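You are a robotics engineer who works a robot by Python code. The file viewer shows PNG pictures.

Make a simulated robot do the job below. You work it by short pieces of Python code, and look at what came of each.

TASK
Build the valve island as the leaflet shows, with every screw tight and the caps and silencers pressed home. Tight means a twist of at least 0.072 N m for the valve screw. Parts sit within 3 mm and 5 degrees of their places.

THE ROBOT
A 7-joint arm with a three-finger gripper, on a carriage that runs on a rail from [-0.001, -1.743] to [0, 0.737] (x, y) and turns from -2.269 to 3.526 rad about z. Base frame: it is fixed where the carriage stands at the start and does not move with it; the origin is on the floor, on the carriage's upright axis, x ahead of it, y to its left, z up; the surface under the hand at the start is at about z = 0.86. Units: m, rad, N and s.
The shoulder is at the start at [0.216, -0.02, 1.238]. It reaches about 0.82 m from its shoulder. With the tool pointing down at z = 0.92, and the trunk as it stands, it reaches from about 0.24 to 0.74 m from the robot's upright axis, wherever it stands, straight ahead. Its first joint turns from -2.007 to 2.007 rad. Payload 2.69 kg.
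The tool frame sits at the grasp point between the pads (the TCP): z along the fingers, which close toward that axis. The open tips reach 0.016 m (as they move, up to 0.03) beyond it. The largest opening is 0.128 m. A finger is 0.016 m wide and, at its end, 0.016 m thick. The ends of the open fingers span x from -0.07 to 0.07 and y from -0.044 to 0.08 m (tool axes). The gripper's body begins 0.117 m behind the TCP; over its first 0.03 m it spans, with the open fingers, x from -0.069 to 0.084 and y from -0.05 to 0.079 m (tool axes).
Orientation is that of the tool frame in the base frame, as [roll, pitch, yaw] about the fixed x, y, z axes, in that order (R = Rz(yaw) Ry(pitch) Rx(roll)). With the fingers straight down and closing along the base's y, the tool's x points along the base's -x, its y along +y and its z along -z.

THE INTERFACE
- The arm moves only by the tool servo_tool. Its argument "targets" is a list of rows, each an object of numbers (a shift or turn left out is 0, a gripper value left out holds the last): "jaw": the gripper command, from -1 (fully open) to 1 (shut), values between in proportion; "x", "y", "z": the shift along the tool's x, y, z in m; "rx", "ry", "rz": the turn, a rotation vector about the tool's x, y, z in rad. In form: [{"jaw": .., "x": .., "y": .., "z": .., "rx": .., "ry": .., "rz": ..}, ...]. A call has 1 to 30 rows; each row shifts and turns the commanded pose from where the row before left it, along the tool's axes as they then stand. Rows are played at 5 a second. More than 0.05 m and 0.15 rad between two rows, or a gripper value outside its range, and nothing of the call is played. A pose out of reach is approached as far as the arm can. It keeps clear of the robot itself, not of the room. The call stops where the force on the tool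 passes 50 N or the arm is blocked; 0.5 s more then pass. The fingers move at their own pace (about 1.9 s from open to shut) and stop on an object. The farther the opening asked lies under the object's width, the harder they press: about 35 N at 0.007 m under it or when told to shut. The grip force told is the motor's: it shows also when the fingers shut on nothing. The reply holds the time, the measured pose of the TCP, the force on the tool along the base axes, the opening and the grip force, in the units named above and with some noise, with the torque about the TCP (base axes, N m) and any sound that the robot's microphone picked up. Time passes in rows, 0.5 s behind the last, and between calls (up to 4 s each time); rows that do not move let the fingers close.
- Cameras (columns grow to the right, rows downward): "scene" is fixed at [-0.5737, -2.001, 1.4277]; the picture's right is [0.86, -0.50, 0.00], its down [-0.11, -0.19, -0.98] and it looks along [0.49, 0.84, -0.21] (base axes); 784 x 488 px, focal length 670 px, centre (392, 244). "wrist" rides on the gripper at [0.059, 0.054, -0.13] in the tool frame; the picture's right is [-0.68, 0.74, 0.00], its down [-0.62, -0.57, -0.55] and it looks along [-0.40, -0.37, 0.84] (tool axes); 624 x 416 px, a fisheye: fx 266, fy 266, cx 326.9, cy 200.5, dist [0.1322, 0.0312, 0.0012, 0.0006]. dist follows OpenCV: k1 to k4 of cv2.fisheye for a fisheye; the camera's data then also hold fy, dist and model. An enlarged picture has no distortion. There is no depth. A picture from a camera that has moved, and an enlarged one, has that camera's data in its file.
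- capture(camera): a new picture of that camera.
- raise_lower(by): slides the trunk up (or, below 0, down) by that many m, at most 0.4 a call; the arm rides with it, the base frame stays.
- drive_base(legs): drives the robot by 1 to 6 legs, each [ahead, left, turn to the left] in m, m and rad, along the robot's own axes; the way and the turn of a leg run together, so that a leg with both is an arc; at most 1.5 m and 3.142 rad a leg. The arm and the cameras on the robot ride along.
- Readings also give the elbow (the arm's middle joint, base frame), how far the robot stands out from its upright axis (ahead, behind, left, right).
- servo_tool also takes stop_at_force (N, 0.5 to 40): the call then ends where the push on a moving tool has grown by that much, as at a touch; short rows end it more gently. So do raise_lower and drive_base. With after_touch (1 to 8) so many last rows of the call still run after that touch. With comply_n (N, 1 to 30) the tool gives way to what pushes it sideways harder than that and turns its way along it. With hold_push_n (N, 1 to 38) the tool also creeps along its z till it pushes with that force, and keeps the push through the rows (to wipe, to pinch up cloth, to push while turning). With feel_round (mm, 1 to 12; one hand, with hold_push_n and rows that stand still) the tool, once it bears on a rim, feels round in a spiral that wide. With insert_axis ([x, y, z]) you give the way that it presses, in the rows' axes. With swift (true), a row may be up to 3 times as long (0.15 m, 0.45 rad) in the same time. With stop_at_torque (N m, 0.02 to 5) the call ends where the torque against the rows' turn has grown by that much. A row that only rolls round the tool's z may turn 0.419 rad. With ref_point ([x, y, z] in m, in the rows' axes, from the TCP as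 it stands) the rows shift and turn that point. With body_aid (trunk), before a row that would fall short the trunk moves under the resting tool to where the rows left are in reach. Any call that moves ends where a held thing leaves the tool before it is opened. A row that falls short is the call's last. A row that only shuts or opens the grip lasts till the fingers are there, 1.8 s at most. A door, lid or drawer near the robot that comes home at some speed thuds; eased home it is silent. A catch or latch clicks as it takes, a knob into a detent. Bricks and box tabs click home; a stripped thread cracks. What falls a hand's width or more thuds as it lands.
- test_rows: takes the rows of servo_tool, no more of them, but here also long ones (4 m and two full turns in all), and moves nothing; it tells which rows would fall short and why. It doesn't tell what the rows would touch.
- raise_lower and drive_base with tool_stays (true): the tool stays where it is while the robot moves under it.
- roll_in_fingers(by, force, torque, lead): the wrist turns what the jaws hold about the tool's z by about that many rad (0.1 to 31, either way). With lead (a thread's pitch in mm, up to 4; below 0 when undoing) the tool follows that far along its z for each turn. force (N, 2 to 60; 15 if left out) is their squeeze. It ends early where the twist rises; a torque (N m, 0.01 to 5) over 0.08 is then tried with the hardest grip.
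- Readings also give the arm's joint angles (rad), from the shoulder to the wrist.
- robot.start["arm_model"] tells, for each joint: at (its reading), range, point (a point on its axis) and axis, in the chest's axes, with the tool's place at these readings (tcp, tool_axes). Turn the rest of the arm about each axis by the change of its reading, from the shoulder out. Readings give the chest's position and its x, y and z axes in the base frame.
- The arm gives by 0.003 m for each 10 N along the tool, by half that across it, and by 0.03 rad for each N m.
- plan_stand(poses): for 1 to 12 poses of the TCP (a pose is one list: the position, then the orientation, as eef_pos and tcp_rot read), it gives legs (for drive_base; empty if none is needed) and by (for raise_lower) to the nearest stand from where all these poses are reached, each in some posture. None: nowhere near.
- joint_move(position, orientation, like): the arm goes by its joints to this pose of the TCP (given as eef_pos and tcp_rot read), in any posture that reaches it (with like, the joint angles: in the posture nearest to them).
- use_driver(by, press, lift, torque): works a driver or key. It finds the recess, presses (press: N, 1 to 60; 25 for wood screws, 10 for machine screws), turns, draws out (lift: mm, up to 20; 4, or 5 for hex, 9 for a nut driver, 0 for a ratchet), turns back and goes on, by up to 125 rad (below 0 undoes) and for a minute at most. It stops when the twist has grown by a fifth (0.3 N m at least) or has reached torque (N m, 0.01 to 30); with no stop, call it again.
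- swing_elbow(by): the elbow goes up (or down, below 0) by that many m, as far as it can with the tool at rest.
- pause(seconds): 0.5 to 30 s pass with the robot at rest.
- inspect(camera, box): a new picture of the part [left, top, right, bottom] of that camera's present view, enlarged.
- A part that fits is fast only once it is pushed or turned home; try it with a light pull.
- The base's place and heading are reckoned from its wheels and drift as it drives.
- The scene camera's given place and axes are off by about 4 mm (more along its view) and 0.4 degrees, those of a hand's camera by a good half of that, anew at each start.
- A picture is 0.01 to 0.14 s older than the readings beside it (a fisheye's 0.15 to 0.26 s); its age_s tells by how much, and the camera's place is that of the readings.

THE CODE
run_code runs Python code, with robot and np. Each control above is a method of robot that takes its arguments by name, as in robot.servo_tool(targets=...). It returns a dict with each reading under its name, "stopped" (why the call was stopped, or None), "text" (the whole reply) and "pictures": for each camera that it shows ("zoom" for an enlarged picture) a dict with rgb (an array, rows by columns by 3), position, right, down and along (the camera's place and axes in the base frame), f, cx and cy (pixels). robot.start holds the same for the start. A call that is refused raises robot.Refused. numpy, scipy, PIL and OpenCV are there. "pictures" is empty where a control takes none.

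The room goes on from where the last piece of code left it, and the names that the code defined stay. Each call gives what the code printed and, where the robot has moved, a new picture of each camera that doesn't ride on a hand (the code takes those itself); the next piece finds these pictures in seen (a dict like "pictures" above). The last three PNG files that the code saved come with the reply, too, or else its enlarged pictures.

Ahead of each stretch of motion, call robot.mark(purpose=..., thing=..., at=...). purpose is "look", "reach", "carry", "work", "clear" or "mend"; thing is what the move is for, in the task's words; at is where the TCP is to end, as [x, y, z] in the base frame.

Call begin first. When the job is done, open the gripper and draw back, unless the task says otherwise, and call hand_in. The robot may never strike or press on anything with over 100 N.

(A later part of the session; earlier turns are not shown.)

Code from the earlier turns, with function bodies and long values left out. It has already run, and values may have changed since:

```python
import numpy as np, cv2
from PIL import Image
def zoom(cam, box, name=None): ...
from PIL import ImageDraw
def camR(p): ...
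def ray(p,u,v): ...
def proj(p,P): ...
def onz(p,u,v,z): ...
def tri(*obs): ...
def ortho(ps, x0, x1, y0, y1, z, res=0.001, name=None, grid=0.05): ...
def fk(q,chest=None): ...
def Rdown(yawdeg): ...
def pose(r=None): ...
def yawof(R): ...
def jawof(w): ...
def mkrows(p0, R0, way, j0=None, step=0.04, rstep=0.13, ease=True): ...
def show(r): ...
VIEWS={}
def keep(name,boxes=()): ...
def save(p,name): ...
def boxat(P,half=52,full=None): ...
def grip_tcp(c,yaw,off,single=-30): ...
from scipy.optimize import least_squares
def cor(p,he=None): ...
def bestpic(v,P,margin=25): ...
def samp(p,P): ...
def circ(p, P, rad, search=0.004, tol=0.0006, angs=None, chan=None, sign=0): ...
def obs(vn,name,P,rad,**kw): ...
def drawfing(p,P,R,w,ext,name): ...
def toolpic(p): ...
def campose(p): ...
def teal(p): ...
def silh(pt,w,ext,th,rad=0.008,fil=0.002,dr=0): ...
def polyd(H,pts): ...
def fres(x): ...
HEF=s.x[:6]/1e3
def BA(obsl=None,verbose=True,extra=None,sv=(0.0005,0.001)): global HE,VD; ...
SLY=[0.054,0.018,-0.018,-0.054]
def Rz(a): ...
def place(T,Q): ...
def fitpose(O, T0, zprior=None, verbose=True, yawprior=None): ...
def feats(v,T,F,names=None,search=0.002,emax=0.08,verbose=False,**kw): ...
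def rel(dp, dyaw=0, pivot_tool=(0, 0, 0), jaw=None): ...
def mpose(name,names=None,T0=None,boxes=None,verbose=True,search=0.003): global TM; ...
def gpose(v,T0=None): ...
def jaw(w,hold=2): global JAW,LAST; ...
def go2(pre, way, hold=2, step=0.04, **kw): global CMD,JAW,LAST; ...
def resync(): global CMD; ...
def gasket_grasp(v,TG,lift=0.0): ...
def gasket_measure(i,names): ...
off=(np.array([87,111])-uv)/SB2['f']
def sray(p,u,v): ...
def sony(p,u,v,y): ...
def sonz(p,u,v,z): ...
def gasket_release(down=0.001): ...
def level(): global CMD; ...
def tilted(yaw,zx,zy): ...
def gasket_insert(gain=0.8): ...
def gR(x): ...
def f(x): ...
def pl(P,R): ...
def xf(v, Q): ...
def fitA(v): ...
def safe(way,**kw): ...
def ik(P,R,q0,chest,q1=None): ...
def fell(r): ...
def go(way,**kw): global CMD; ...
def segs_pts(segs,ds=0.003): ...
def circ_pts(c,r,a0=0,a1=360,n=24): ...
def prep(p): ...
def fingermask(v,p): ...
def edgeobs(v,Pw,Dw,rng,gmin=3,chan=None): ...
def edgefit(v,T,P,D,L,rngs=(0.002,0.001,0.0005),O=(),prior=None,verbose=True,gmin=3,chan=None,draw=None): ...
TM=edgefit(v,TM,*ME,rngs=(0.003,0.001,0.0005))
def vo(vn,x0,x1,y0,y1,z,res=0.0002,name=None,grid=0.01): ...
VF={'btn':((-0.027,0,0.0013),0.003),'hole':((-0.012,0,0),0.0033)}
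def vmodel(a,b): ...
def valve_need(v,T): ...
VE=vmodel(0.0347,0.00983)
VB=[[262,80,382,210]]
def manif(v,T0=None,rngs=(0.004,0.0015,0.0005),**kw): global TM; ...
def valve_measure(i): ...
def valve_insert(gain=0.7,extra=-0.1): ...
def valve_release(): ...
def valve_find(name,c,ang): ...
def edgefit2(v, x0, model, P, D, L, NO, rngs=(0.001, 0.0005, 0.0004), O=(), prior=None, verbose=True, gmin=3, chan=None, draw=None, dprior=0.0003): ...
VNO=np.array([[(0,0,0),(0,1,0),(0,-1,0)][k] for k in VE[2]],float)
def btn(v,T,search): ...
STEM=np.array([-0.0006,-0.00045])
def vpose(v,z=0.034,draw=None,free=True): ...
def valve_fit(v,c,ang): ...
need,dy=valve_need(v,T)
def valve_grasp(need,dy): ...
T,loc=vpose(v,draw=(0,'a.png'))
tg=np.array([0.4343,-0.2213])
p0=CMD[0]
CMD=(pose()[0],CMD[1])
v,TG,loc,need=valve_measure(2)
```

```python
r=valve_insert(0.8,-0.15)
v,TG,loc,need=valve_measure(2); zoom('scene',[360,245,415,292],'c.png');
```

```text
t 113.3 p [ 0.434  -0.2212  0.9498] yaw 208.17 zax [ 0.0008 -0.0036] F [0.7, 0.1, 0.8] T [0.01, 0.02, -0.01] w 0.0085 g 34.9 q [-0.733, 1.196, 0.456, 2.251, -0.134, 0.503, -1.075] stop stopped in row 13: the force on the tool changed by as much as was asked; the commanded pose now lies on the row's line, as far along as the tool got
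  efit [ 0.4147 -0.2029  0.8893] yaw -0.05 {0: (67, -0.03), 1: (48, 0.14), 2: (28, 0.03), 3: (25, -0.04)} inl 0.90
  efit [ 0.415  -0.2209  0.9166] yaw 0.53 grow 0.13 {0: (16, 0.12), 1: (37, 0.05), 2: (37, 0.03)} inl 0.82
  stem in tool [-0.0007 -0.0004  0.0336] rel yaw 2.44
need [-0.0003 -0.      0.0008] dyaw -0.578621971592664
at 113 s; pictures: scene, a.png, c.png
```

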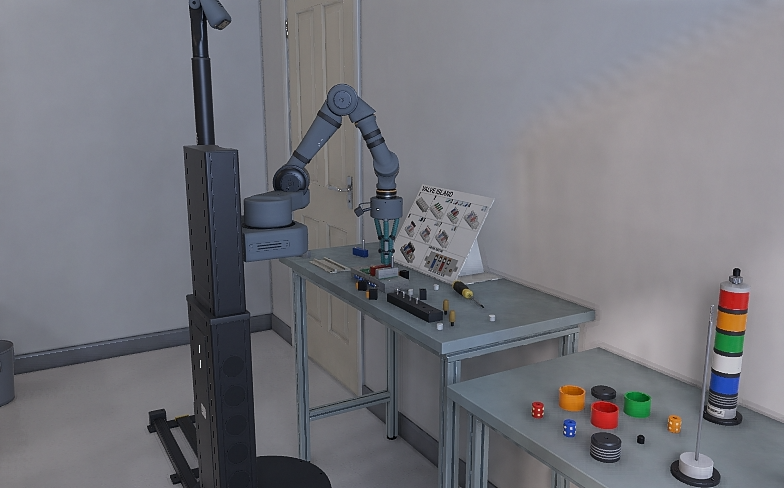

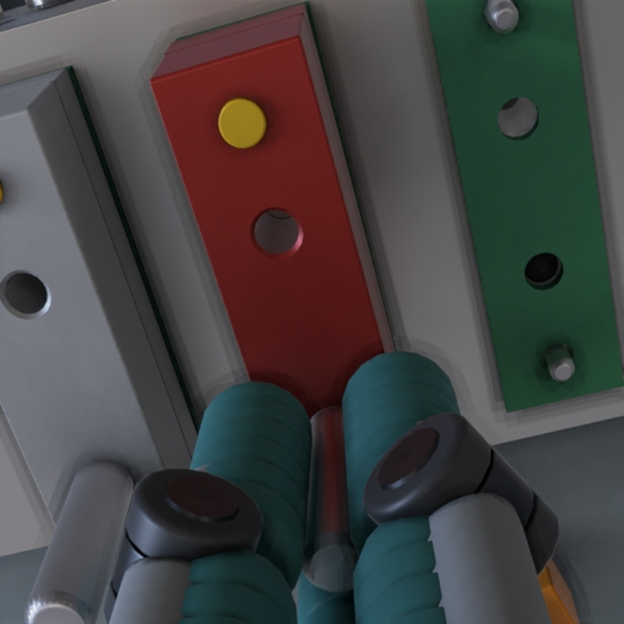

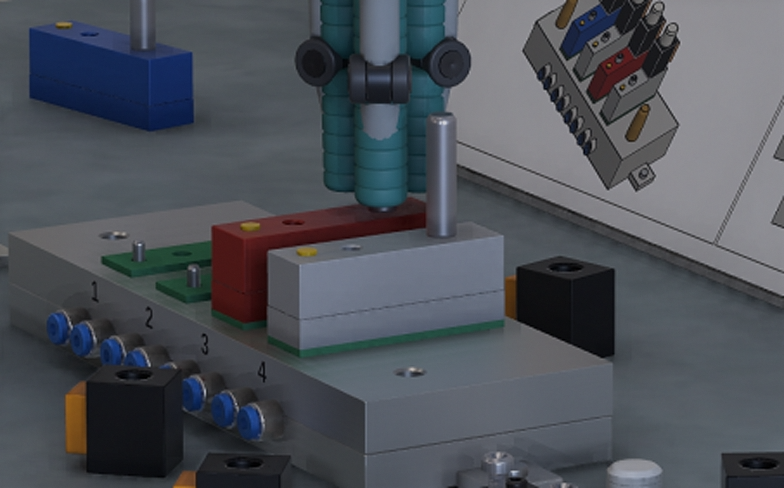

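```python
T=valve_fit(VIEWS['gA0'],(0.3405,0.2555),-62.5); st=place(T,(0.02,0,0)); print(st); cG2=T.copy()
r=valve_release(); CMD=(pose()[0],CMD[1])
robot.mark(purpose='reach',thing='grey valve',at=[*st[:2],0.92])
r=safe([((0.44,-0.15,0.995),None,jawof(0.026)),((0.43,0.05,0.99),Rdown(178),None),((*st[:2],0.98),Rdown(np.degrees(T[3])+210),None),((*st[:2],0.958),None,None)],hold=2)
v=keep('vG2',[[265,65,385,195]]); T=valve_fit(v,cG2[:2],np.degrees(cG2[3])); need,dy=valve_need(v,T)
```

```text
efit [0.3405 0.2563 0.8862] yaw -61.99 grow 0.39 {0: (7, 0.16), 1: (36, 0.01), 2: (41, 0.03)} inl 0.92
[0.3499 0.2387 0.8862]
t 115.1 p [ 0.4335 -0.2209  0.9924] yaw 208.17 zax [ 0.0008 -0.0036] F [-0.6, 0.3, -0.4] T [-0.01, 0.0, -0.02] w 0.0177 g 0.0 q [-0.702, 1.157, 0.319, 2.232, -0.182, 0.684, -1.119] stop None
t 118.9 p [0.3531 0.2384 0.9588] yaw 147.71 zax [-0.0014 -0.0022] F [-0.4, -0.1, 0.5] T [0.02, 0.0, 0.06] w 0.0259 g 0.0 q [-1.527, 0.752, 0.709, 1.669, -0.236, 0.894, 1.103] stop None
  efit [0.3453 0.2542 0.8856] yaw -61.77 grow 0.58 {0: (16, 0.03), 1: (41, 0.08), 2: (41, 0.09)} inl 0.68
need [ 0.0013 -0.0026 -0.0393] 0.4500560414071799
at 119 s; pictures: scene, a.png
```

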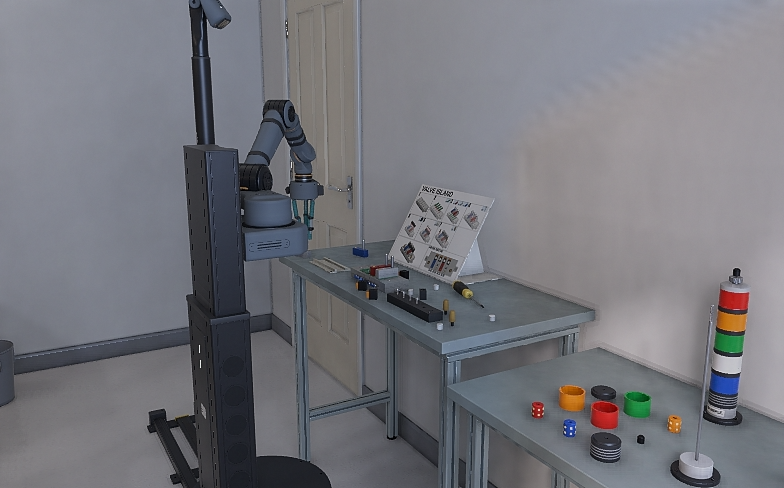

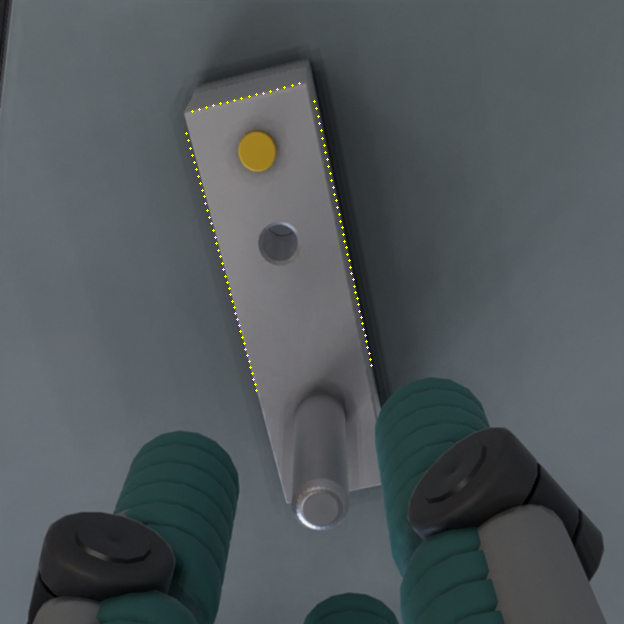

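```python
r=valve_grasp(need,dy)
v=keep('vh',VB); T,loc=vpose(v,draw=(0,'b.png'))
assert 0.007<r['gripper_width']<0.010
tg=np.array([0.4343,-0.1858]); p0=CMD[0]=CMD[0] if False else None
```

```text
t 121.4 p [0.3546 0.237  0.9188] yaw 148.34 zax [-0.002   0.0005] F [-0.1, 0.7, 0.7] T [0.01, 0.01, 0.02] w 0.0089 g 35.0 q [-1.536, 0.771, 0.798, 1.689, -0.195, 0.763, 1.117] stop None
  efit [0.3448 0.2529 0.8865] yaw -59.87 grow -0.02 {0: (16, 0.02), 1: (37, -0.01), 2: (37, -0.01)} inl 0.96
  stem in tool [-0.0006 -0.0004  0.0334] rel yaw 1.82
Traceback (most recent call last):
  File "code70", line 5, in <module>
    tg=np.array([0.4343,-0.1858]); p0=CMD[0]=CMD[0] if False else None
                                      ~~~^^^
TypeError: 'tuple' object does not support item assignment
at 121 s; pictures: scene, b.png
```

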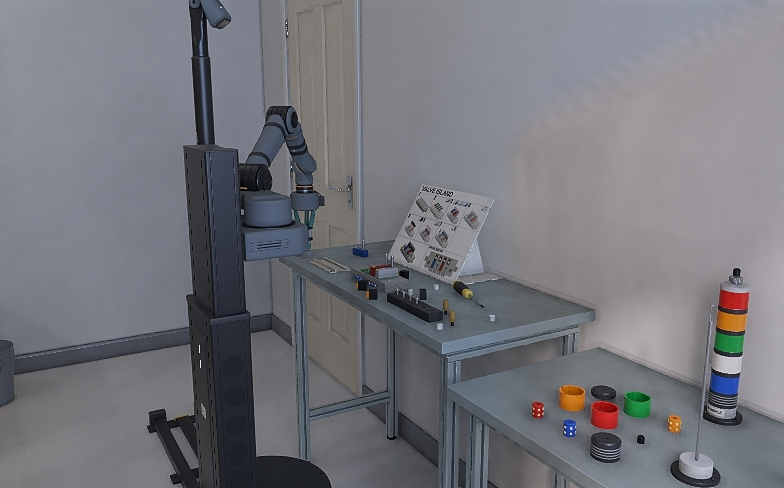

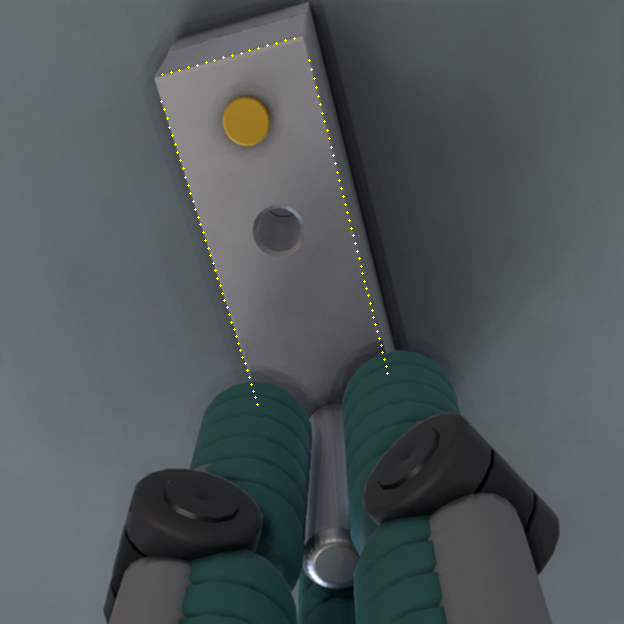

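```python
tg=np.array([0.4343,-0.1858]); CMD=(pose()[0],CMD[1]); p0=CMD[0]
robot.mark(purpose='carry',thing='grey valve',at=[*tg,0.951])
r=safe([(p0+[0.003,0,0.035],None,None),((0.43,0.08,0.975),Rdown(175),None),((tg[0],tg[1]+0.03,0.978),Rdown(207),None),((*tg,0.972),None,None),((*tg,0.961),None,None)],hold=2)
v,TG,loc,need=valve_measure(1); print(CMD[0])
```

```text
t 125.0 p [ 0.4323 -0.1866  0.9626] yaw 206.79 zax [0.0011 0.0023] F [1.2, 0.2, -1.6] T [-0.06, -0.03, 0.0] w 0.0089 g 34.8 q [-0.761, 1.126, 0.393, 2.295, -0.131, 0.525, -0.969] stop None
  efit [ 0.4143 -0.2049  0.891 ] yaw -0.02 {0: (66, -0.03), 1: (40, 0.18), 2: (28, 0.03), 3: (28, -0.05)} inl 0.82
  efit [ 0.4124 -0.1879  0.9303] yaw -0.70 grow -0.03 {0: (16, -0.02), 1: (37, -0.01), 2: (37, -0.01)} inl 0.94
  stem in tool [-0.0006 -0.0005  0.0334] rel yaw 2.46
need [ 0.0019  0.001  -0.0111] dyaw 0.6727630207812438
[ 0.4343 -0.1858  0.961 ]
at 125 s; pictures: scene, a.png
```

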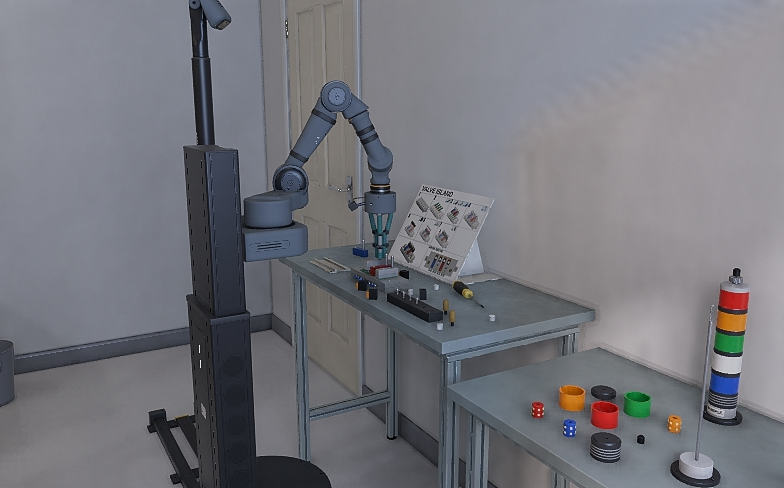

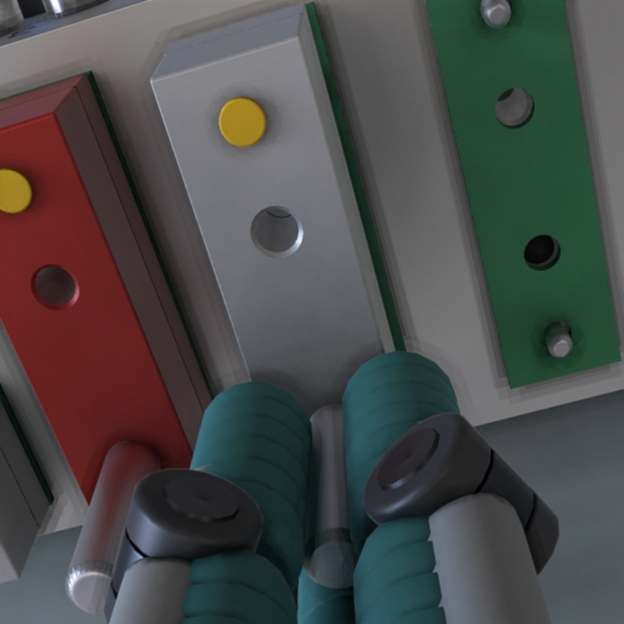

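```python
r=valve_insert(0.75,-0.25)
v,TG,loc,need=valve_measure(1); zoom('scene',[360,245,415,292],'c.png');
```

```text
t 128.3 p [ 0.4332 -0.1855  0.9521] yaw 207.19 zax [0.0011 0.0023] F [1.7, 1.2, -1.1] T [0.03, -0.07, -0.02] w 0.0089 g 35.3 q [-0.764, 1.126, 0.429, 2.299, -0.112, 0.476, -0.967] stop stopped in row 14: the force on the tool changed by as much as was asked; the commanded pose now lies on the row's line, as far along as the tool got
  efit [ 0.4149 -0.2044  0.8898] yaw -0.18 {0: (66, -0.03), 1: (45, 0.12), 2: (28, 0.02), 3: (28, -0.03)} inl 0.90
  efit [ 0.4144 -0.1866  0.9186] yaw -0.39 grow -0.03 {0: (16, -0.03), 1: (37, -0.01), 2: (37, -0.01)} inl 0.98
  stem in tool [-0.0006 -0.0004  0.0334] rel yaw 2.45
need [ 0.0005  0.0002 -0.0006] dyaw 0.20226442387885865
at 128 s; pictures: scene, a.png, c.png
```

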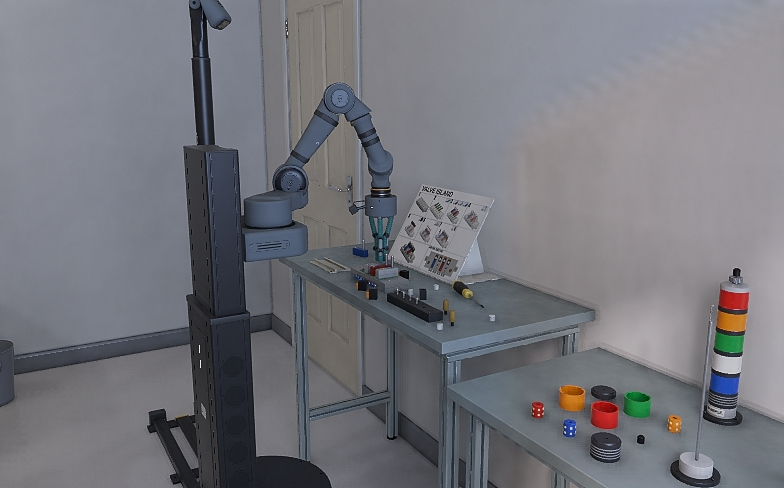

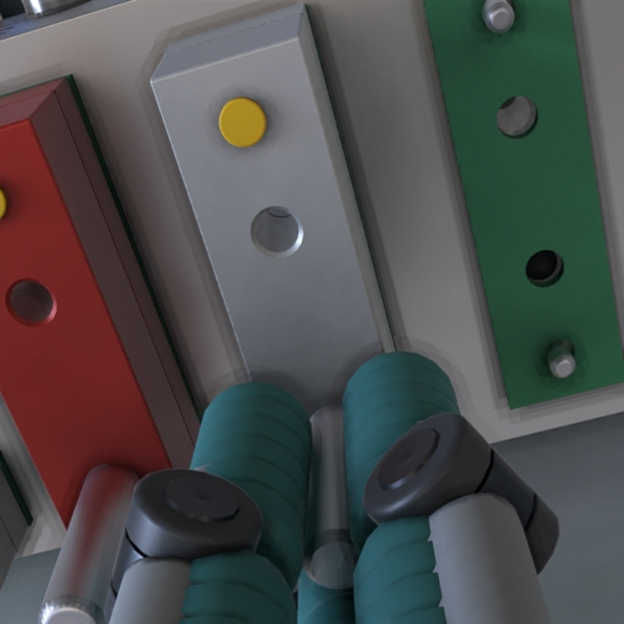

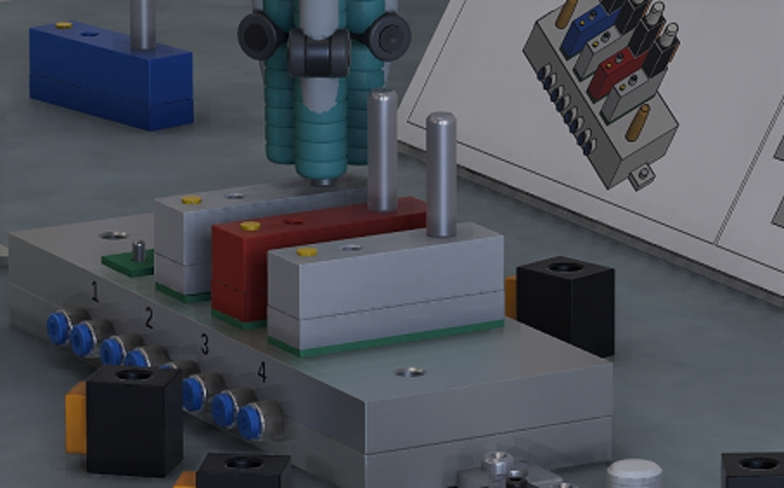

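```python
r=valve_release(); CMD=(pose()[0],CMD[1])
st=np.array([0.5415,0.138])
robot.mark(purpose='reach',thing='blue valve',at=[*st,0.92])
r=safe([((0.45,-0.13,0.995),None,jawof(0.026)),((*st,0.98),Rdown(130.8),None),((*st,0.958),None,None)],hold=2)
v=keep('vB',[[265,65,385,195]]); T=valve_fit(v,(0.5378,0.1576),-79.2); need,dy=valve_need(v,T)
```

```text
t 130.0 p [ 0.4324 -0.1855  0.9952] yaw 207.31 zax [0.0033 0.0024] F [0.2, 0.3, 0.2] T [0.0, 0.0, 0.01] w 0.0177 g 0.0 q [-0.733, 1.087, 0.284, 2.278, -0.166, 0.672, -1.007] stop None
t 133.6 p [0.542  0.1371 0.9573] yaw 130.58 zax [-0.0019 -0.0003] F [0.2, -0.1, 0.2] T [0.02, -0.04, -0.01] w 0.0257 g 0.1 q [-1.056, 0.6, 0.866, 1.326, -0.3, 1.114, 1.014] stop None
  efit [0.5375 0.1597 0.8868] yaw -78.47 grow 0.69 {0: (16, -0.02), 1: (41, 0.1), 2: (41, 0.08)} inl 0.59
need [-0.0013  0.0025 -0.0378] 0.9024426157206733
at 134 s; pictures: scene, a.png
```

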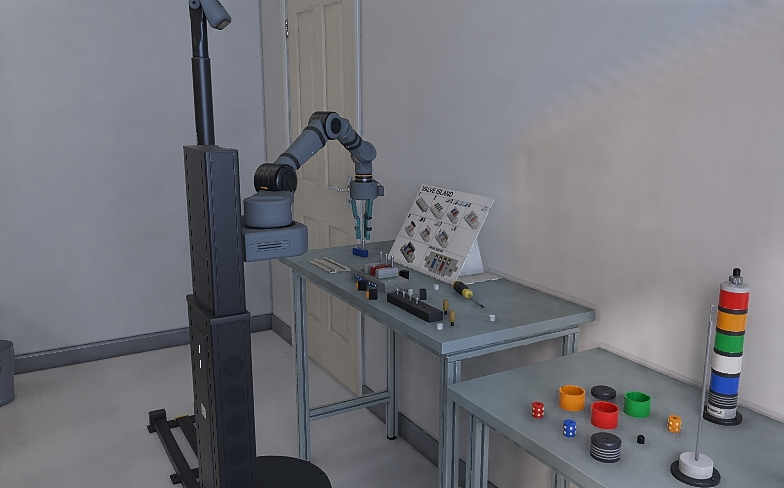

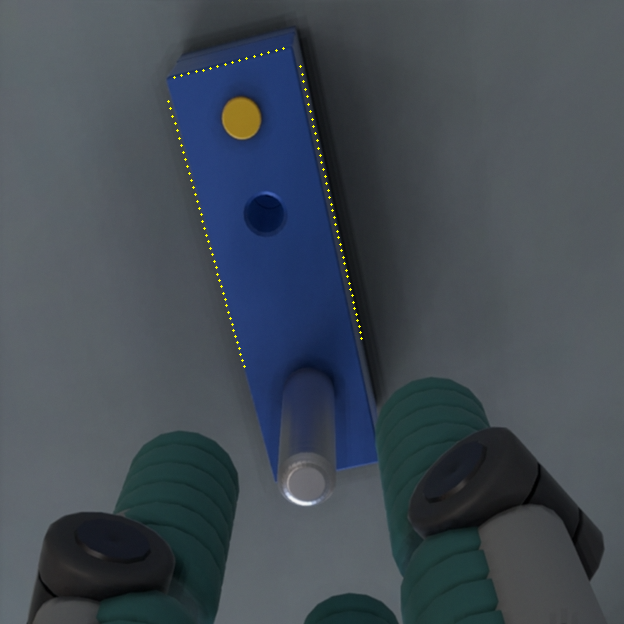

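```python
r=valve_grasp(need+[-0.0005,0,0],0.2)
v=keep('vh',VB); T,loc=vpose(v,draw=(0,'b.png'))
assert 0.007<r['gripper_width']<0.010
ry=(np.degrees(T[3])+210-yawof(campose(v['full'])[1])+180)%360-180
tg=np.array([0.4343,-0.1498]); CMD=(pose()[0],CMD[1]); p0=CMD[0]
robot.mark(purpose='carry',thing='blue valve',at=[*tg,0.951])
r=safe([(p0+[-0.003,0,0.035],None,None),((0.48,0.0,0.975),Rdown(175),None),((tg[0],tg[1]+0.025,0.978),Rdown(209.2-ry),None),((*tg,0.972),None,None),((*tg,0.961),None,None)],hold=2)
v,TG,loc,need=valve_measure(0); print(CMD[0])
```

```text
t 135.9 p [0.5403 0.1403 0.9192] yaw 130.58 zax [-0.002  -0.0017] F [0.8, -0.1, -0.3] T [0.03, -0.04, -0.03] w 0.0088 g 34.9 q [-1.105, 0.658, 0.956, 1.307, -0.276, 1.03, 1.031] stop None
  efit [0.5379 0.1583 0.8857] yaw -78.56 grow 0.16 {0: (16, -0.02), 1: (37, 0.02), 2: (37, 0.04)} inl 0.96
  stem in tool [-0.0007 -0.0004  0.0337] rel yaw 0.79
t 139.5 p [ 0.4337 -0.1493  0.9612] yaw 208.17 zax [ 0.0003 -0.0005] F [-0.2, -0.1, -0.4] T [0.0, -0.02, 0.01] w 0.0088 g 35.3 q [-0.864, 1.124, 0.412, 2.279, -0.129, 0.52, -0.885] stop None
  efit [ 0.4155 -0.2053  0.8906] yaw 0.01 {0: (66, -0.01), 1: (28, 0.21), 2: (28, 0.01), 3: (28, -0.01)} inl 0.82
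  efit [ 0.4149 -0.1507  0.9279] yaw -0.66 grow 0.19 {0: (16, -0.05), 1: (37, 0.02), 2: (37, 0.11)} inl 0.74
  stem in tool [-0.0007 -0.0004  0.034 ] rel yaw 1.17
need [ 0.0005 -0.0006 -0.0091] dyaw 0.671220577751747
[ 0.4343 -0.1498  0.961 ]
at 140 s; pictures: scene, b.png, a.png
```

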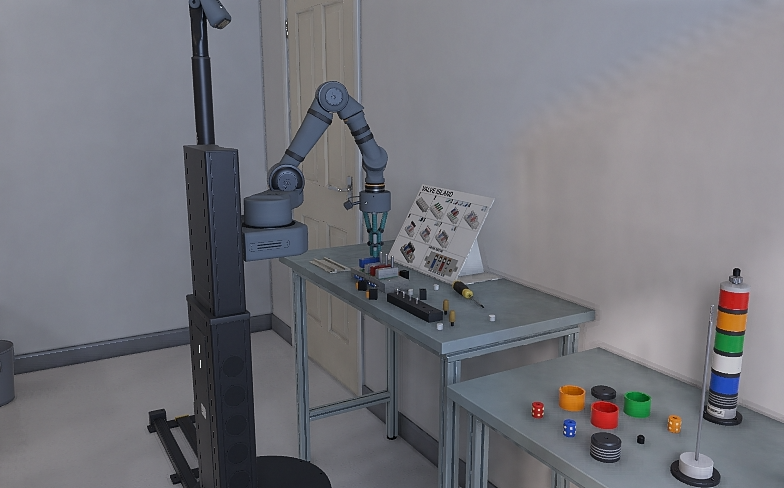

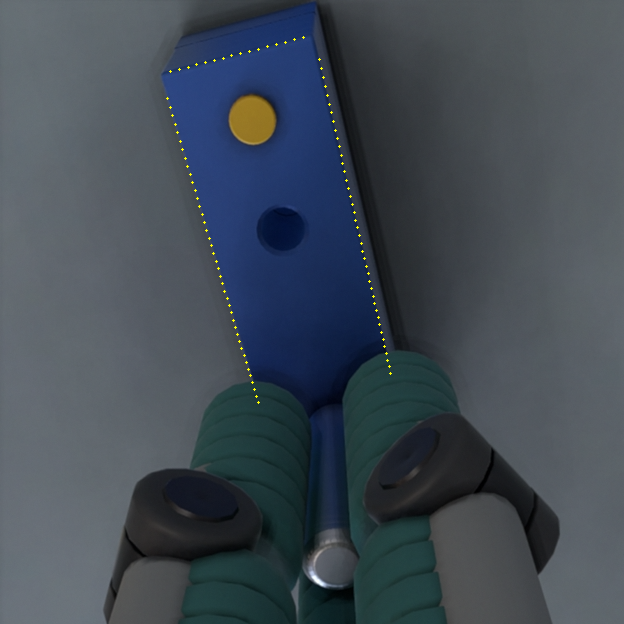

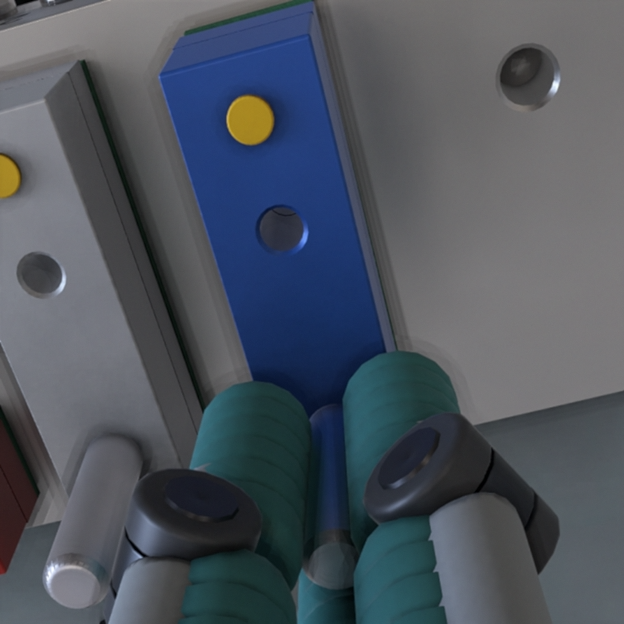

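```python
r=valve_insert(0.75,-0.2)
v,TG,loc,need=valve_measure(0); zoom('scene',[355,240,415,292],'c.png');
zoom('scene',[388,280,424,303],'b.png');
```

```text
t 142.1 p [ 0.4344 -0.1493  0.9514] yaw 208.51 zax [-0.0007 -0.0008] F [0.2, 1.2, 2.6] T [-0.01, 0.15, -0.03] w 0.0088 g 34.5 q [-0.866, 1.126, 0.447, 2.279, -0.12, 0.48, -0.88] stop None
  efit [ 0.4149 -0.2036  0.8907] yaw -0.04 {0: (66, -0.01), 1: (30, 0.31), 2: (28, 0.01), 3: (28, -0.03)} inl 0.80
  efit [ 0.4154 -0.1498  0.9184] yaw -0.15 grow 0.21 {0: (16, -0.05), 1: (37, 0.02), 2: (37, 0.07)} inl 0.76
  stem in tool [-0.0007 -0.0004  0.0339] rel yaw 1.32
need [-0.0005  0.0002  0.0005] dyaw 0.1103773716573306
at 142 s; pictures: scene, a.png, c.png, b.png
```

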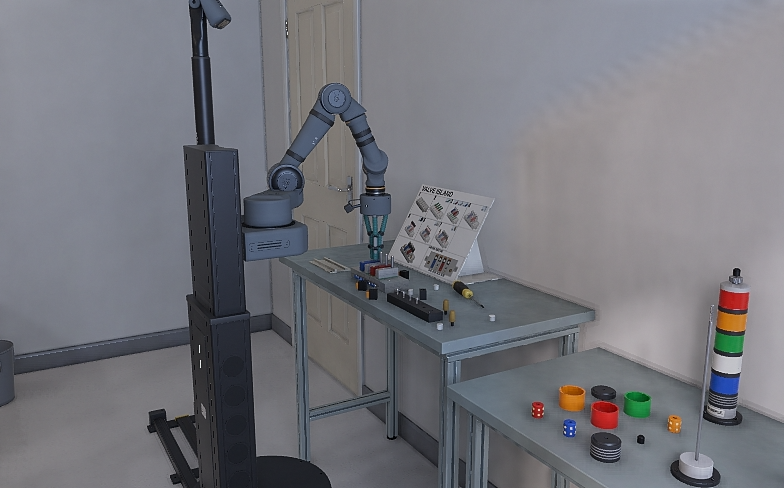

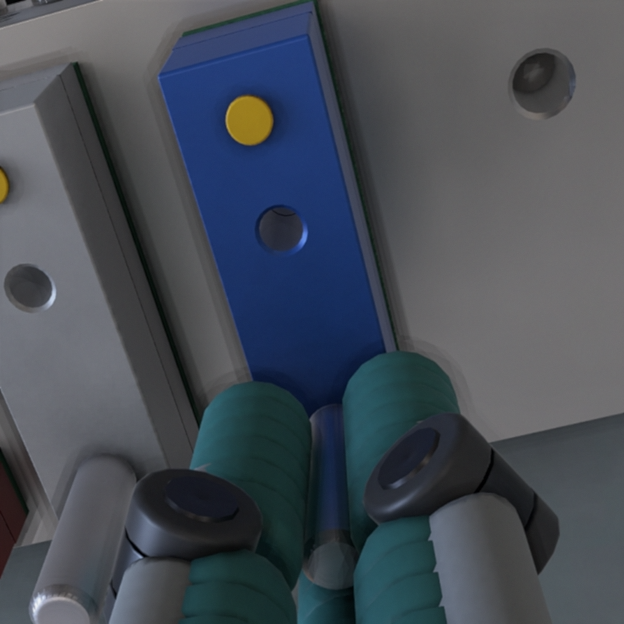

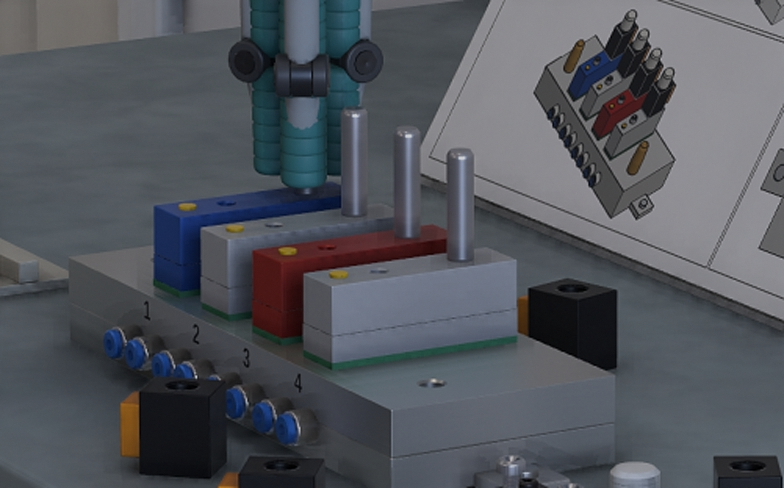

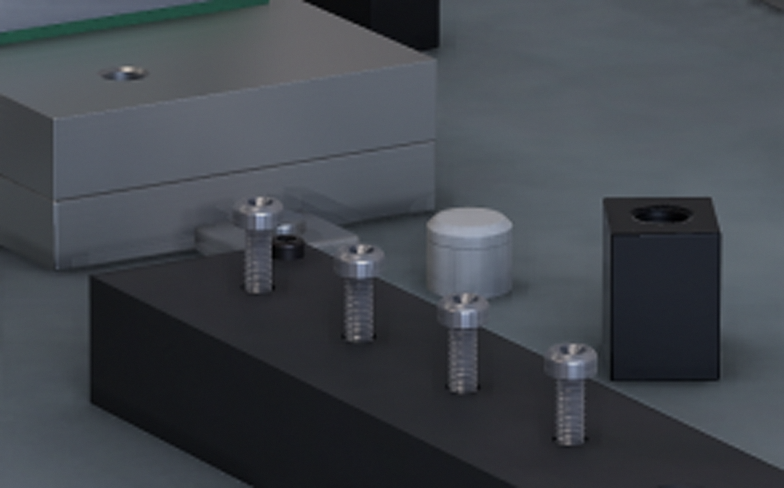

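```python
r=valve_release(); CMD=(pose()[0],CMD[1])
sc=np.array([0.3584,-0.4185])
robot.mark(purpose='reach',thing='valve screw',at=[*sc,0.924])
r=safe([((0.42,-0.19,1.0),None,None),((0.39,-0.32,0.995),Rdown(200),jawof(0.024)),((*sc,0.965),Rdown(195),None),((*sc,0.945),None,None)],hold=2)
v=keep('s1',[[270,100,380,210],[170,140,290,260],[60,150,200,290]]); save(v['z'][0],'a.png'); save(v['full'],'b.png'); zoom('scene',[378,270,424,303],'c.png');
```

```text
t 143.8 p [ 0.4341 -0.149   0.9923] yaw 208.51 zax [0.0011 0.0001] F [-0.2, 0.1, -0.8] T [0.0, 0.01, -0.01] w 0.0178 g 0.0 q [-0.836, 1.087, 0.311, 2.26, -0.169, 0.66, -0.92] stop None
t 146.4 p [ 0.3568 -0.4175  0.9466] yaw 194.93 zax [-0.0023  0.001 ] F [0.3, 0.0, -0.1] T [-0.04, 0.05, -0.01] w 0.0241 g 0.1 q [-0.286, 1.351, 0.51, 2.18, -0.138, 0.525, -1.456] stop None
at 146 s; pictures: scene, a.png, b.png, c.png
```

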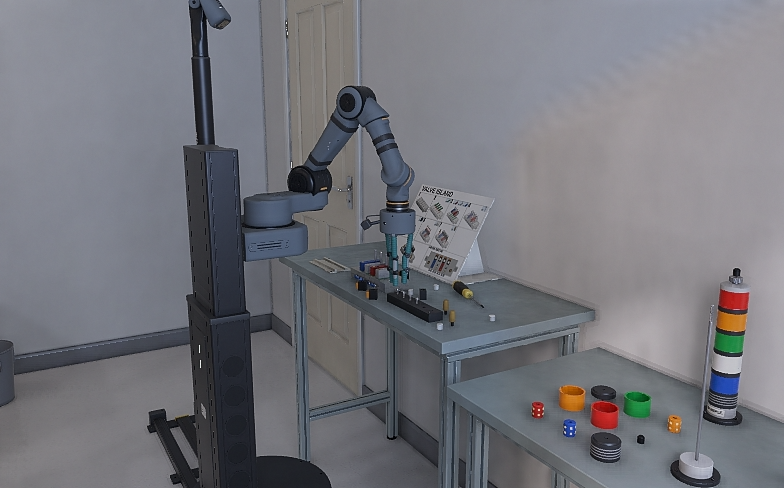

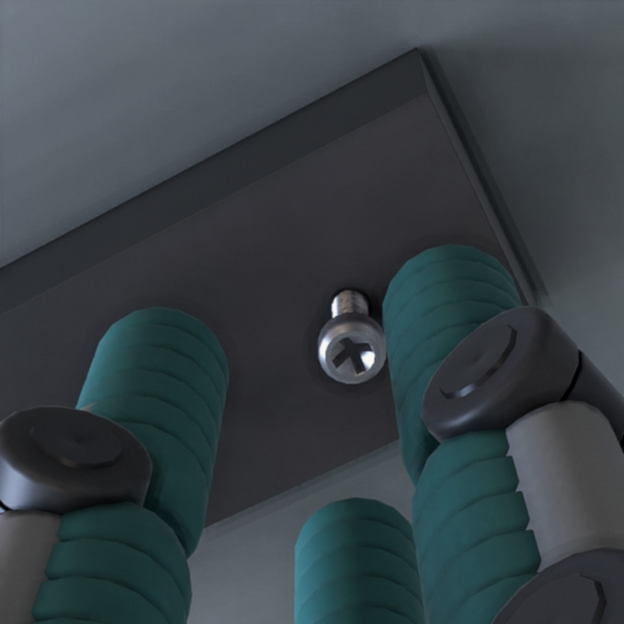

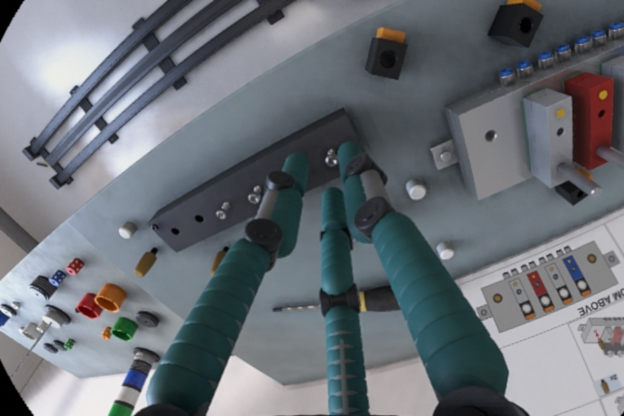

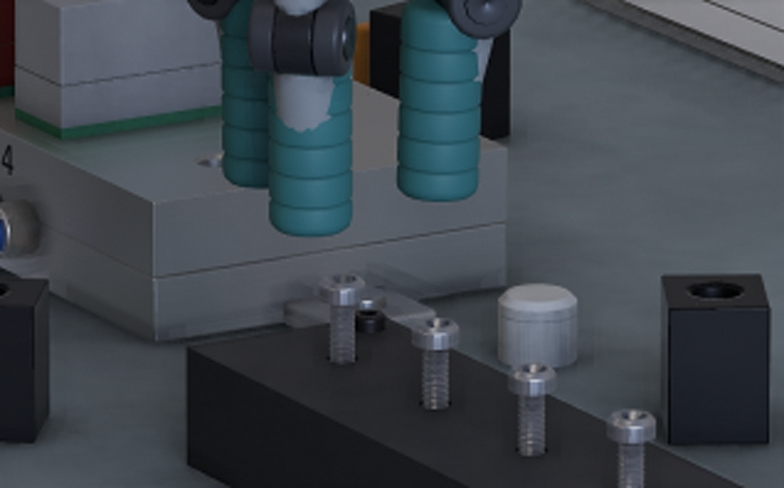

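```python
c=cor(v['z'][0]); Pc,Rc=campose(v['full']); print(Pc)
def height(c,uvb,zb,uvt):
    B=onz(c,*uvb,zb); o,d=ray(c,*uvt); t=((B-o)[:2]@d[:2])/(d[:2]@d[:2]); X=o+t*d; return B,X
print(height(c,(416,48),0.86,(428,92)))
SS=zoom('scene',[378,270,424,303])
def srayc(p,u,v): return sray(p,u,v)
def tri2(c,uv,p,uv2):
    rs=[ray(c,*uv),sray(p,*uv2)]; A=sum(np.eye(3)-np.outer(d,d) for o,d in rs); b=sum((np.eye(3)-np.outer(d,d))@o for o,d in rs); X=np.linalg.solve(A,b)
    return X,np.linalg.norm(np.cross(X-rs[0][0],rs[0][1]))*2
print('head top',tri2(c,(353,357),SS,(342,279)),'hole',tri2(c,(349,303),SS,(342,361)),'corner',tri2(c,(428,92),SS,(188,349)))
def sproj(p,P): return proj(p,P)+off*p['f']
print('manifold corner',sproj(SS,np.array([0.4146-0.042,-0.2045-0.115,0.89])),'(156,202)')
for th in (90,-30,210): print(th,sproj(SS,pose()[0]+pose()[1]@np.array([0.02*np.cos(np.radians(th)),0.02*np.sin(np.radians(th)),0.029])))
for z in (0.899,0.901,0.903):
    print(z,circ(c,onz(c,353,357,z),0.0037,search=0.0005))
```

```text
[ 0.3586 -0.4187  0.9459]
(array([ 0.3389, -0.3932,  0.86  ]), array([ 0.3389, -0.3929,  0.8836]))
head top (array([ 0.3601, -0.415 ,  0.9003]), np.float64(0.0015397233837381073)) hole (array([ 0.3597, -0.4151,  0.8838]), np.float64(0.0008724771645564498)) corner (array([ 0.3384, -0.3927,  0.8836]), np.float64(0.0010491505554218396))
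manifold corner [158.6795 205.0722] (156,202)
90 [263.3238 176.4056]
-30 [310.3121 223.2681]
210 [437.0925 189.065 ]
0.899 (array([ 0.3615, -0.4164,  0.899 ]), np.float64(0.0034561403032642513), 0.18493060470598693)
0.901 (array([ 0.3606, -0.416 ,  0.901 ]), np.float64(0.0034263077599238664), 0.1765899728228943)
0.903 (array([ 0.3595, -0.4157,  0.903 ]), np.float64(0.0034324345485992162), 0.1528409531430842)
at 146 s; pictures: 447_zoom.png
```

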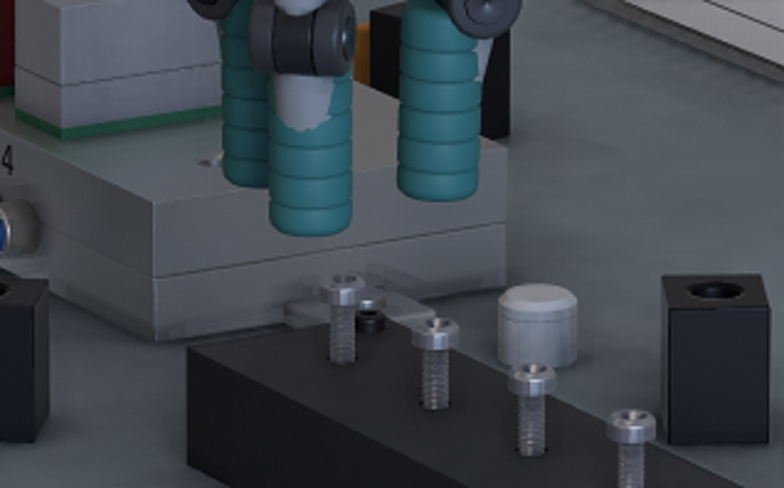

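```python
def fitext(p,w,ext):
    T=teal(p); cs,_=cv2.findContours((cv2.resize(T,None,fx=3,fy=3)>0.3).astype(np.uint8),cv2.RETR_EXTERNAL,cv2.CHAIN_APPROX_NONE)
    pts=(np.concatenate(cs)[:,0][::6]+0.5)/3-0.5; pt=cor(toolpic(p),HEF); S=[]
    for k,th in enumerate(np.radians([90,-30])):
        tip=proj(pt,np.r_[(w/2+0.008)*np.array([np.cos(th),np.sin(th)]),ext]); sc=pt['f']/0.16
        d=polyd(silh(pt,w,ext,th),pts); S.append((th,pts[(np.abs(d)<0.0015*sc)&(np.linalg.norm(pts-tip,axis=1)<0.011*sc)&(pts[:,1]<tip[1]+10)]))
    es=ext+np.arange(-0.004,0.004,0.0001)
    cst=[sum(np.sum(np.log1p(polyd(silh(pt,w,e,th,0.00766,0.002,0.00023),q)**2)) for th,q in S) for e in es]; return es[np.argmin(cst)]
for vn in ['gB2','gC','p4','pg0','vG1','vR','s1','vG1h','pv3','pv0']:
    vv=VIEWS[vn]; w=vv['r']['gripper_width']; print(vn,w,round(fitext(vv['z'][0],w,0.03-(0.023-w/2)**2/0.134),4))
```

```text
gB2 0.046 0.0305
gC 0.0437 0.0306
p4 0.0311 0.0299
pg0 0.0311 0.0301
vG1 0.0361 0.0299
vR 0.0262 0.0298
s1 0.0241 0.0296
vG1h 0.0089 0.0271
pv3 0.0089 0.0273
pv0 0.0088 0.0266
at 146 s; pictures: none, as the robot has not moved
```

```python
def ext(w): return 0.030-(0.023-w/2)**2/0.115
H=np.array([0.3603,-0.4157,0.901]); need=H+[0,0,-0.0055+ext(0.0095)]-(Pc+Rc@np.r_[STEM,0]); print(need)
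def grasp(need,pre_w,w,dy=0,step=0.012):
    t=rel(need,np.radians(dy),(0,0,0.025),jawof(pre_w))
    return go([t],step=step,post=[{'jaw':jawof(w)},{},{}])
r=grasp(need,0.016,0.002)
v=keep('s1h',[[285,125,370,210]]); save(v['z'][0],'a.png'); zoom('scene',[378,270,424,303],'c.png');
```

```text
[ 0.0011  0.0033 -0.0233]
t 148.8 p [ 0.3592 -0.4152  0.9225] yaw 194.93 zax [-0.0038  0.0027] F [-0.1, 0.3, -0.6] T [-0.05, 0.01, -0.04] w 0.0086 g 34.7 q [-0.302, 1.36, 0.583, 2.183, -0.117, 0.438, -1.422] stop None
at 149 s; pictures: scene, a.png, c.png
```

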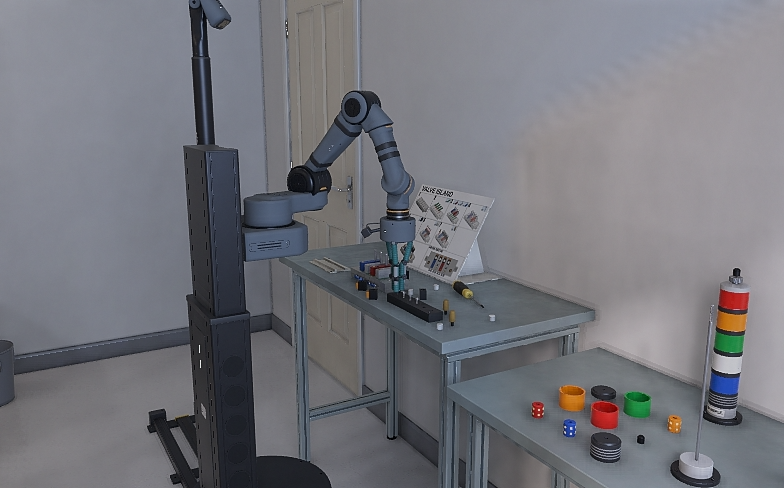

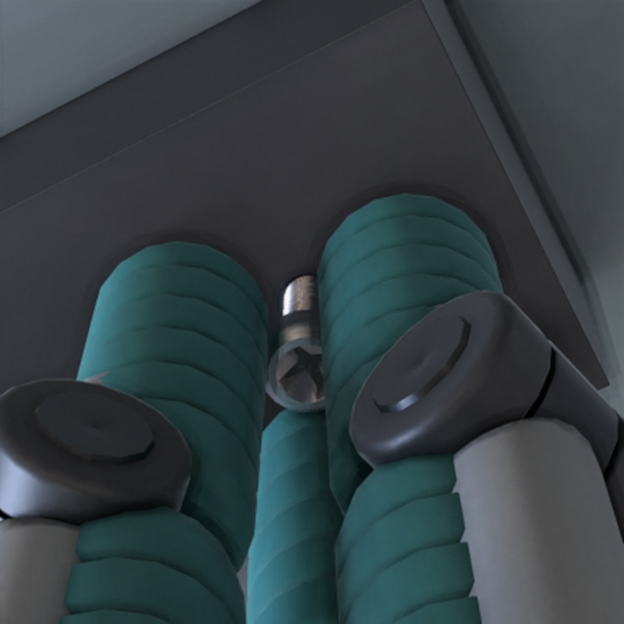

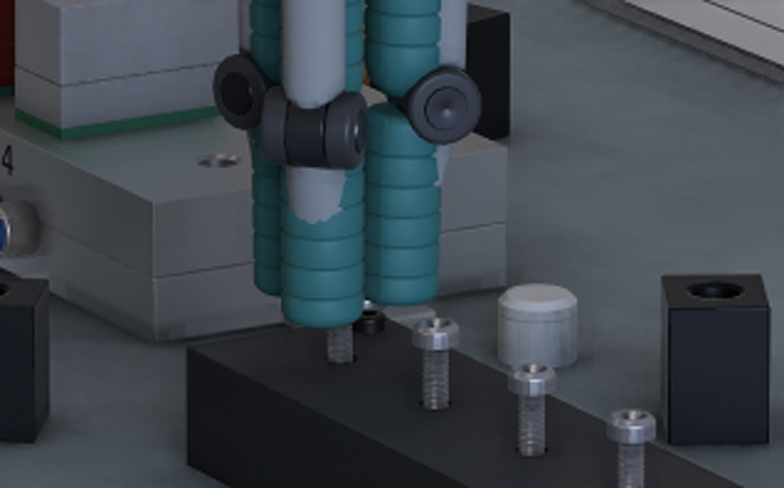

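```python
CMD=(pose()[0],CMD[1]); p0=CMD[0]; tg=np.array([0.4021,-0.150])
robot.mark(purpose='carry',thing='valve screw',at=[*tg,0.955])
r=safe([(p0+[0,0,0.04],None,None),((0.375,-0.37,0.995),None,None),((tg[0]-0.003,tg[1]-0.04,0.997),None,None),((*tg,0.995),None,None),((*tg,0.987),None,None)],hold=2,step=0.035)
SMB=[[280,105,370,195],[190,40,310,190],[350,10,480,160],[90,90,230,260]]
v=keep('ps0',SMB); save(v['z'][0],'a.png'); save(v['full'],'b.png'); SS=zoom('scene',[355,245,401,276],'c.png'); manif(v)
```

```text
t 151.7 p [ 0.4017 -0.151   0.9868] yaw 194.82 zax [-0.002  -0.0001] F [0.2, 0.2, 0.5] T [-0.01, 0.03, -0.02] w 0.0089 g 35.0 q [-0.84, 1.127, 0.255, 2.393, -0.148, 0.572, -0.691] stop None
  efit [ 0.4161 -0.2028  0.8917] yaw 0.02 {0: (71, 0.0), 1: (9, 0.13), 2: (28, 0.01), 3: (28, 0.0)} inl 0.93
at 152 s; pictures: scene, a.png, b.png, c.png
```

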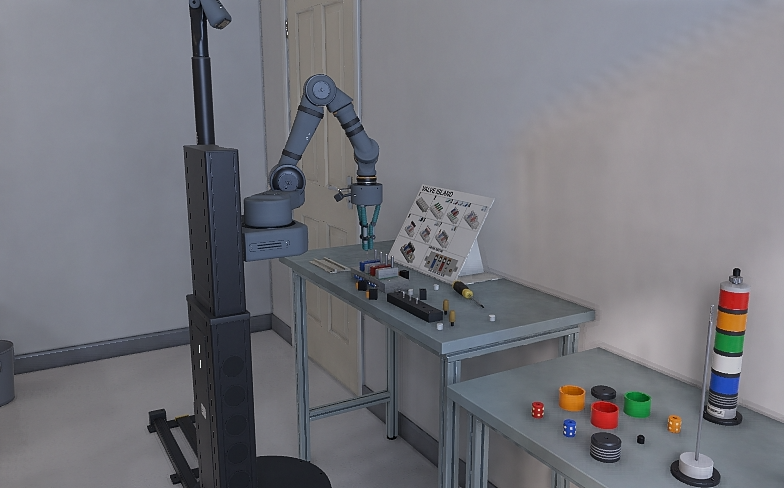

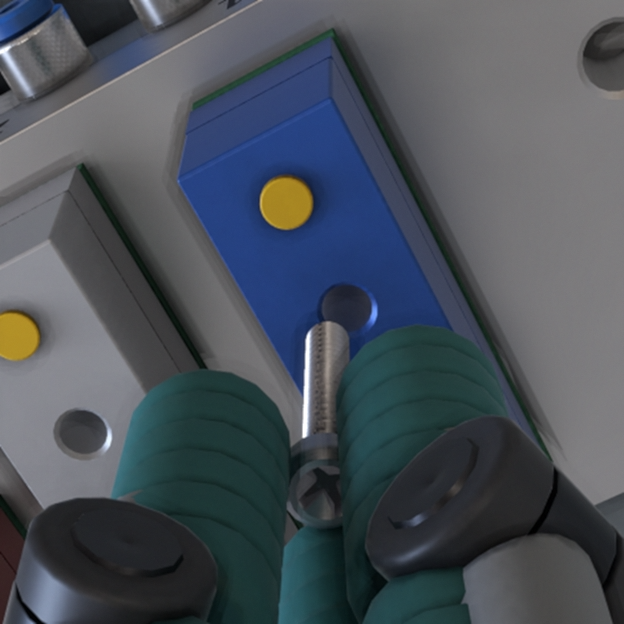

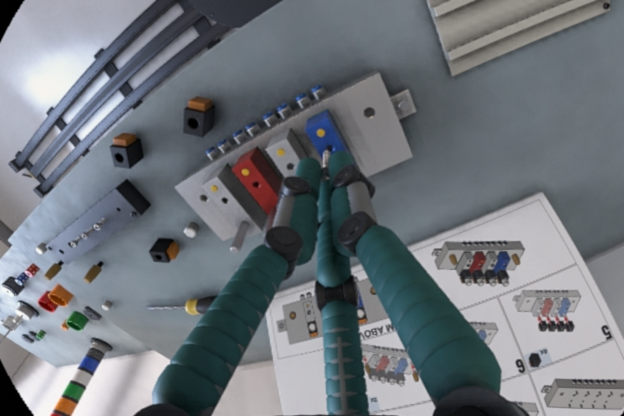

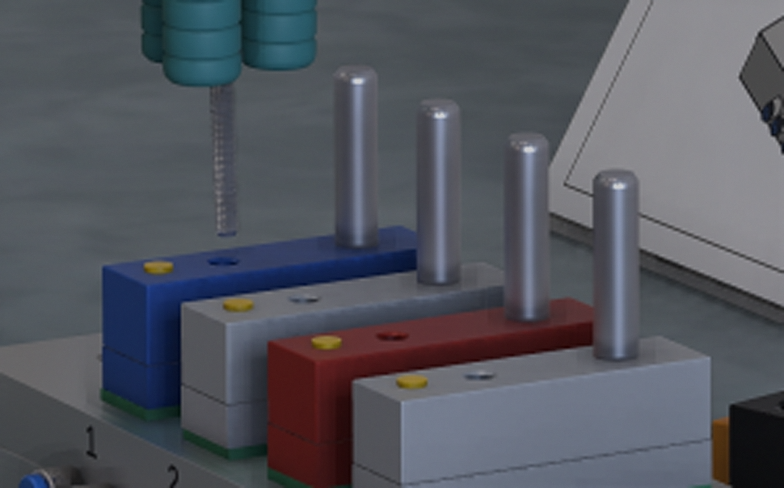

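```python
def holepos(v,i):
    T=np.r_[place(TM,(0,SLY[i],0.028)),TM[3]]; O,C=btn(v,T,0.003); return C+Rz(TM[3])@np.array([0.015,0,-0.0013]),place(T,(-0.012,0,0))
def tip2(v,uvw,SS,uvs,uvh,Hole):
    o2=(np.array(uvh)-proj(SS,Hole)); rs=[ray(cor(v['z'][0]),*uvw),ray(SS,*(np.array(uvs)-o2))]
    A=sum(np.eye(3)-np.outer(d,d) for o,d in rs); b=sum((np.eye(3)-np.outer(d,d))@o for o,d in rs); X=np.linalg.solve(A,b)
    return X,np.linalg.norm(np.cross(X-rs[0][0],rs[0][1]))*2
Hb,Hm=holepos(v,0); c=cor(v['z'][0]); print(Hb,Hm,onz(c,348,308,Hm[2]))
Pc,Rc=campose(v['full'])
X,e=tip2(v,(327,339),SS,(226.5,233),(223,261),Hm); print('tip',X,e,'to hole',Hm-X,'in tool',Rc.T@(X-Pc))
print('head',Rc.T@(onz(c,320,494,Pc[2]-0.0215)-Pc))
print('lean in scene', (226.5-222)/(233-90))
```

```text
[ 0.4047 -0.1489  0.9199] [ 0.4041 -0.1488  0.9199] [ 0.4047 -0.1487  0.9199]
tip [ 0.4041 -0.1512  0.9264] 0.0008487461005480032 to hole [-0.      0.0024 -0.0065] in tool [-0.0005 -0.0001  0.0623]
head [0.0007 0.     0.0215]
lean in scene 0.03146853146853147
at 152 s; pictures: none, as the robot has not moved
```

```python
need=np.r_[(Hb-X)[:2],Hm[2]-X[2]]
t1=rel((need[0]*0.85,need[1]*0.85,need[2]+0.003),0); 
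r=go([t1,(t1[0]+[0,0,-0.008],None,None)],step=0.0014,ease=False,stop_at_force=3)
v=keep('ps0',SMB); save(v['z'][0],'a.png'); SS=zoom('scene',[355,245,401,276],'c.png')
```

```text
t 153.7 p [ 0.4033 -0.1484  0.9763] yaw 194.93 zax [-0.002  -0.0001] F [-0.3, 0.1, -0.7] T [0.01, 0.0, 0.0] w 0.0089 g 34.7 q [-0.848, 1.129, 0.295, 2.402, -0.134, 0.517, -0.668] stop None
at 154 s; pictures: scene, a.png, c.png
```

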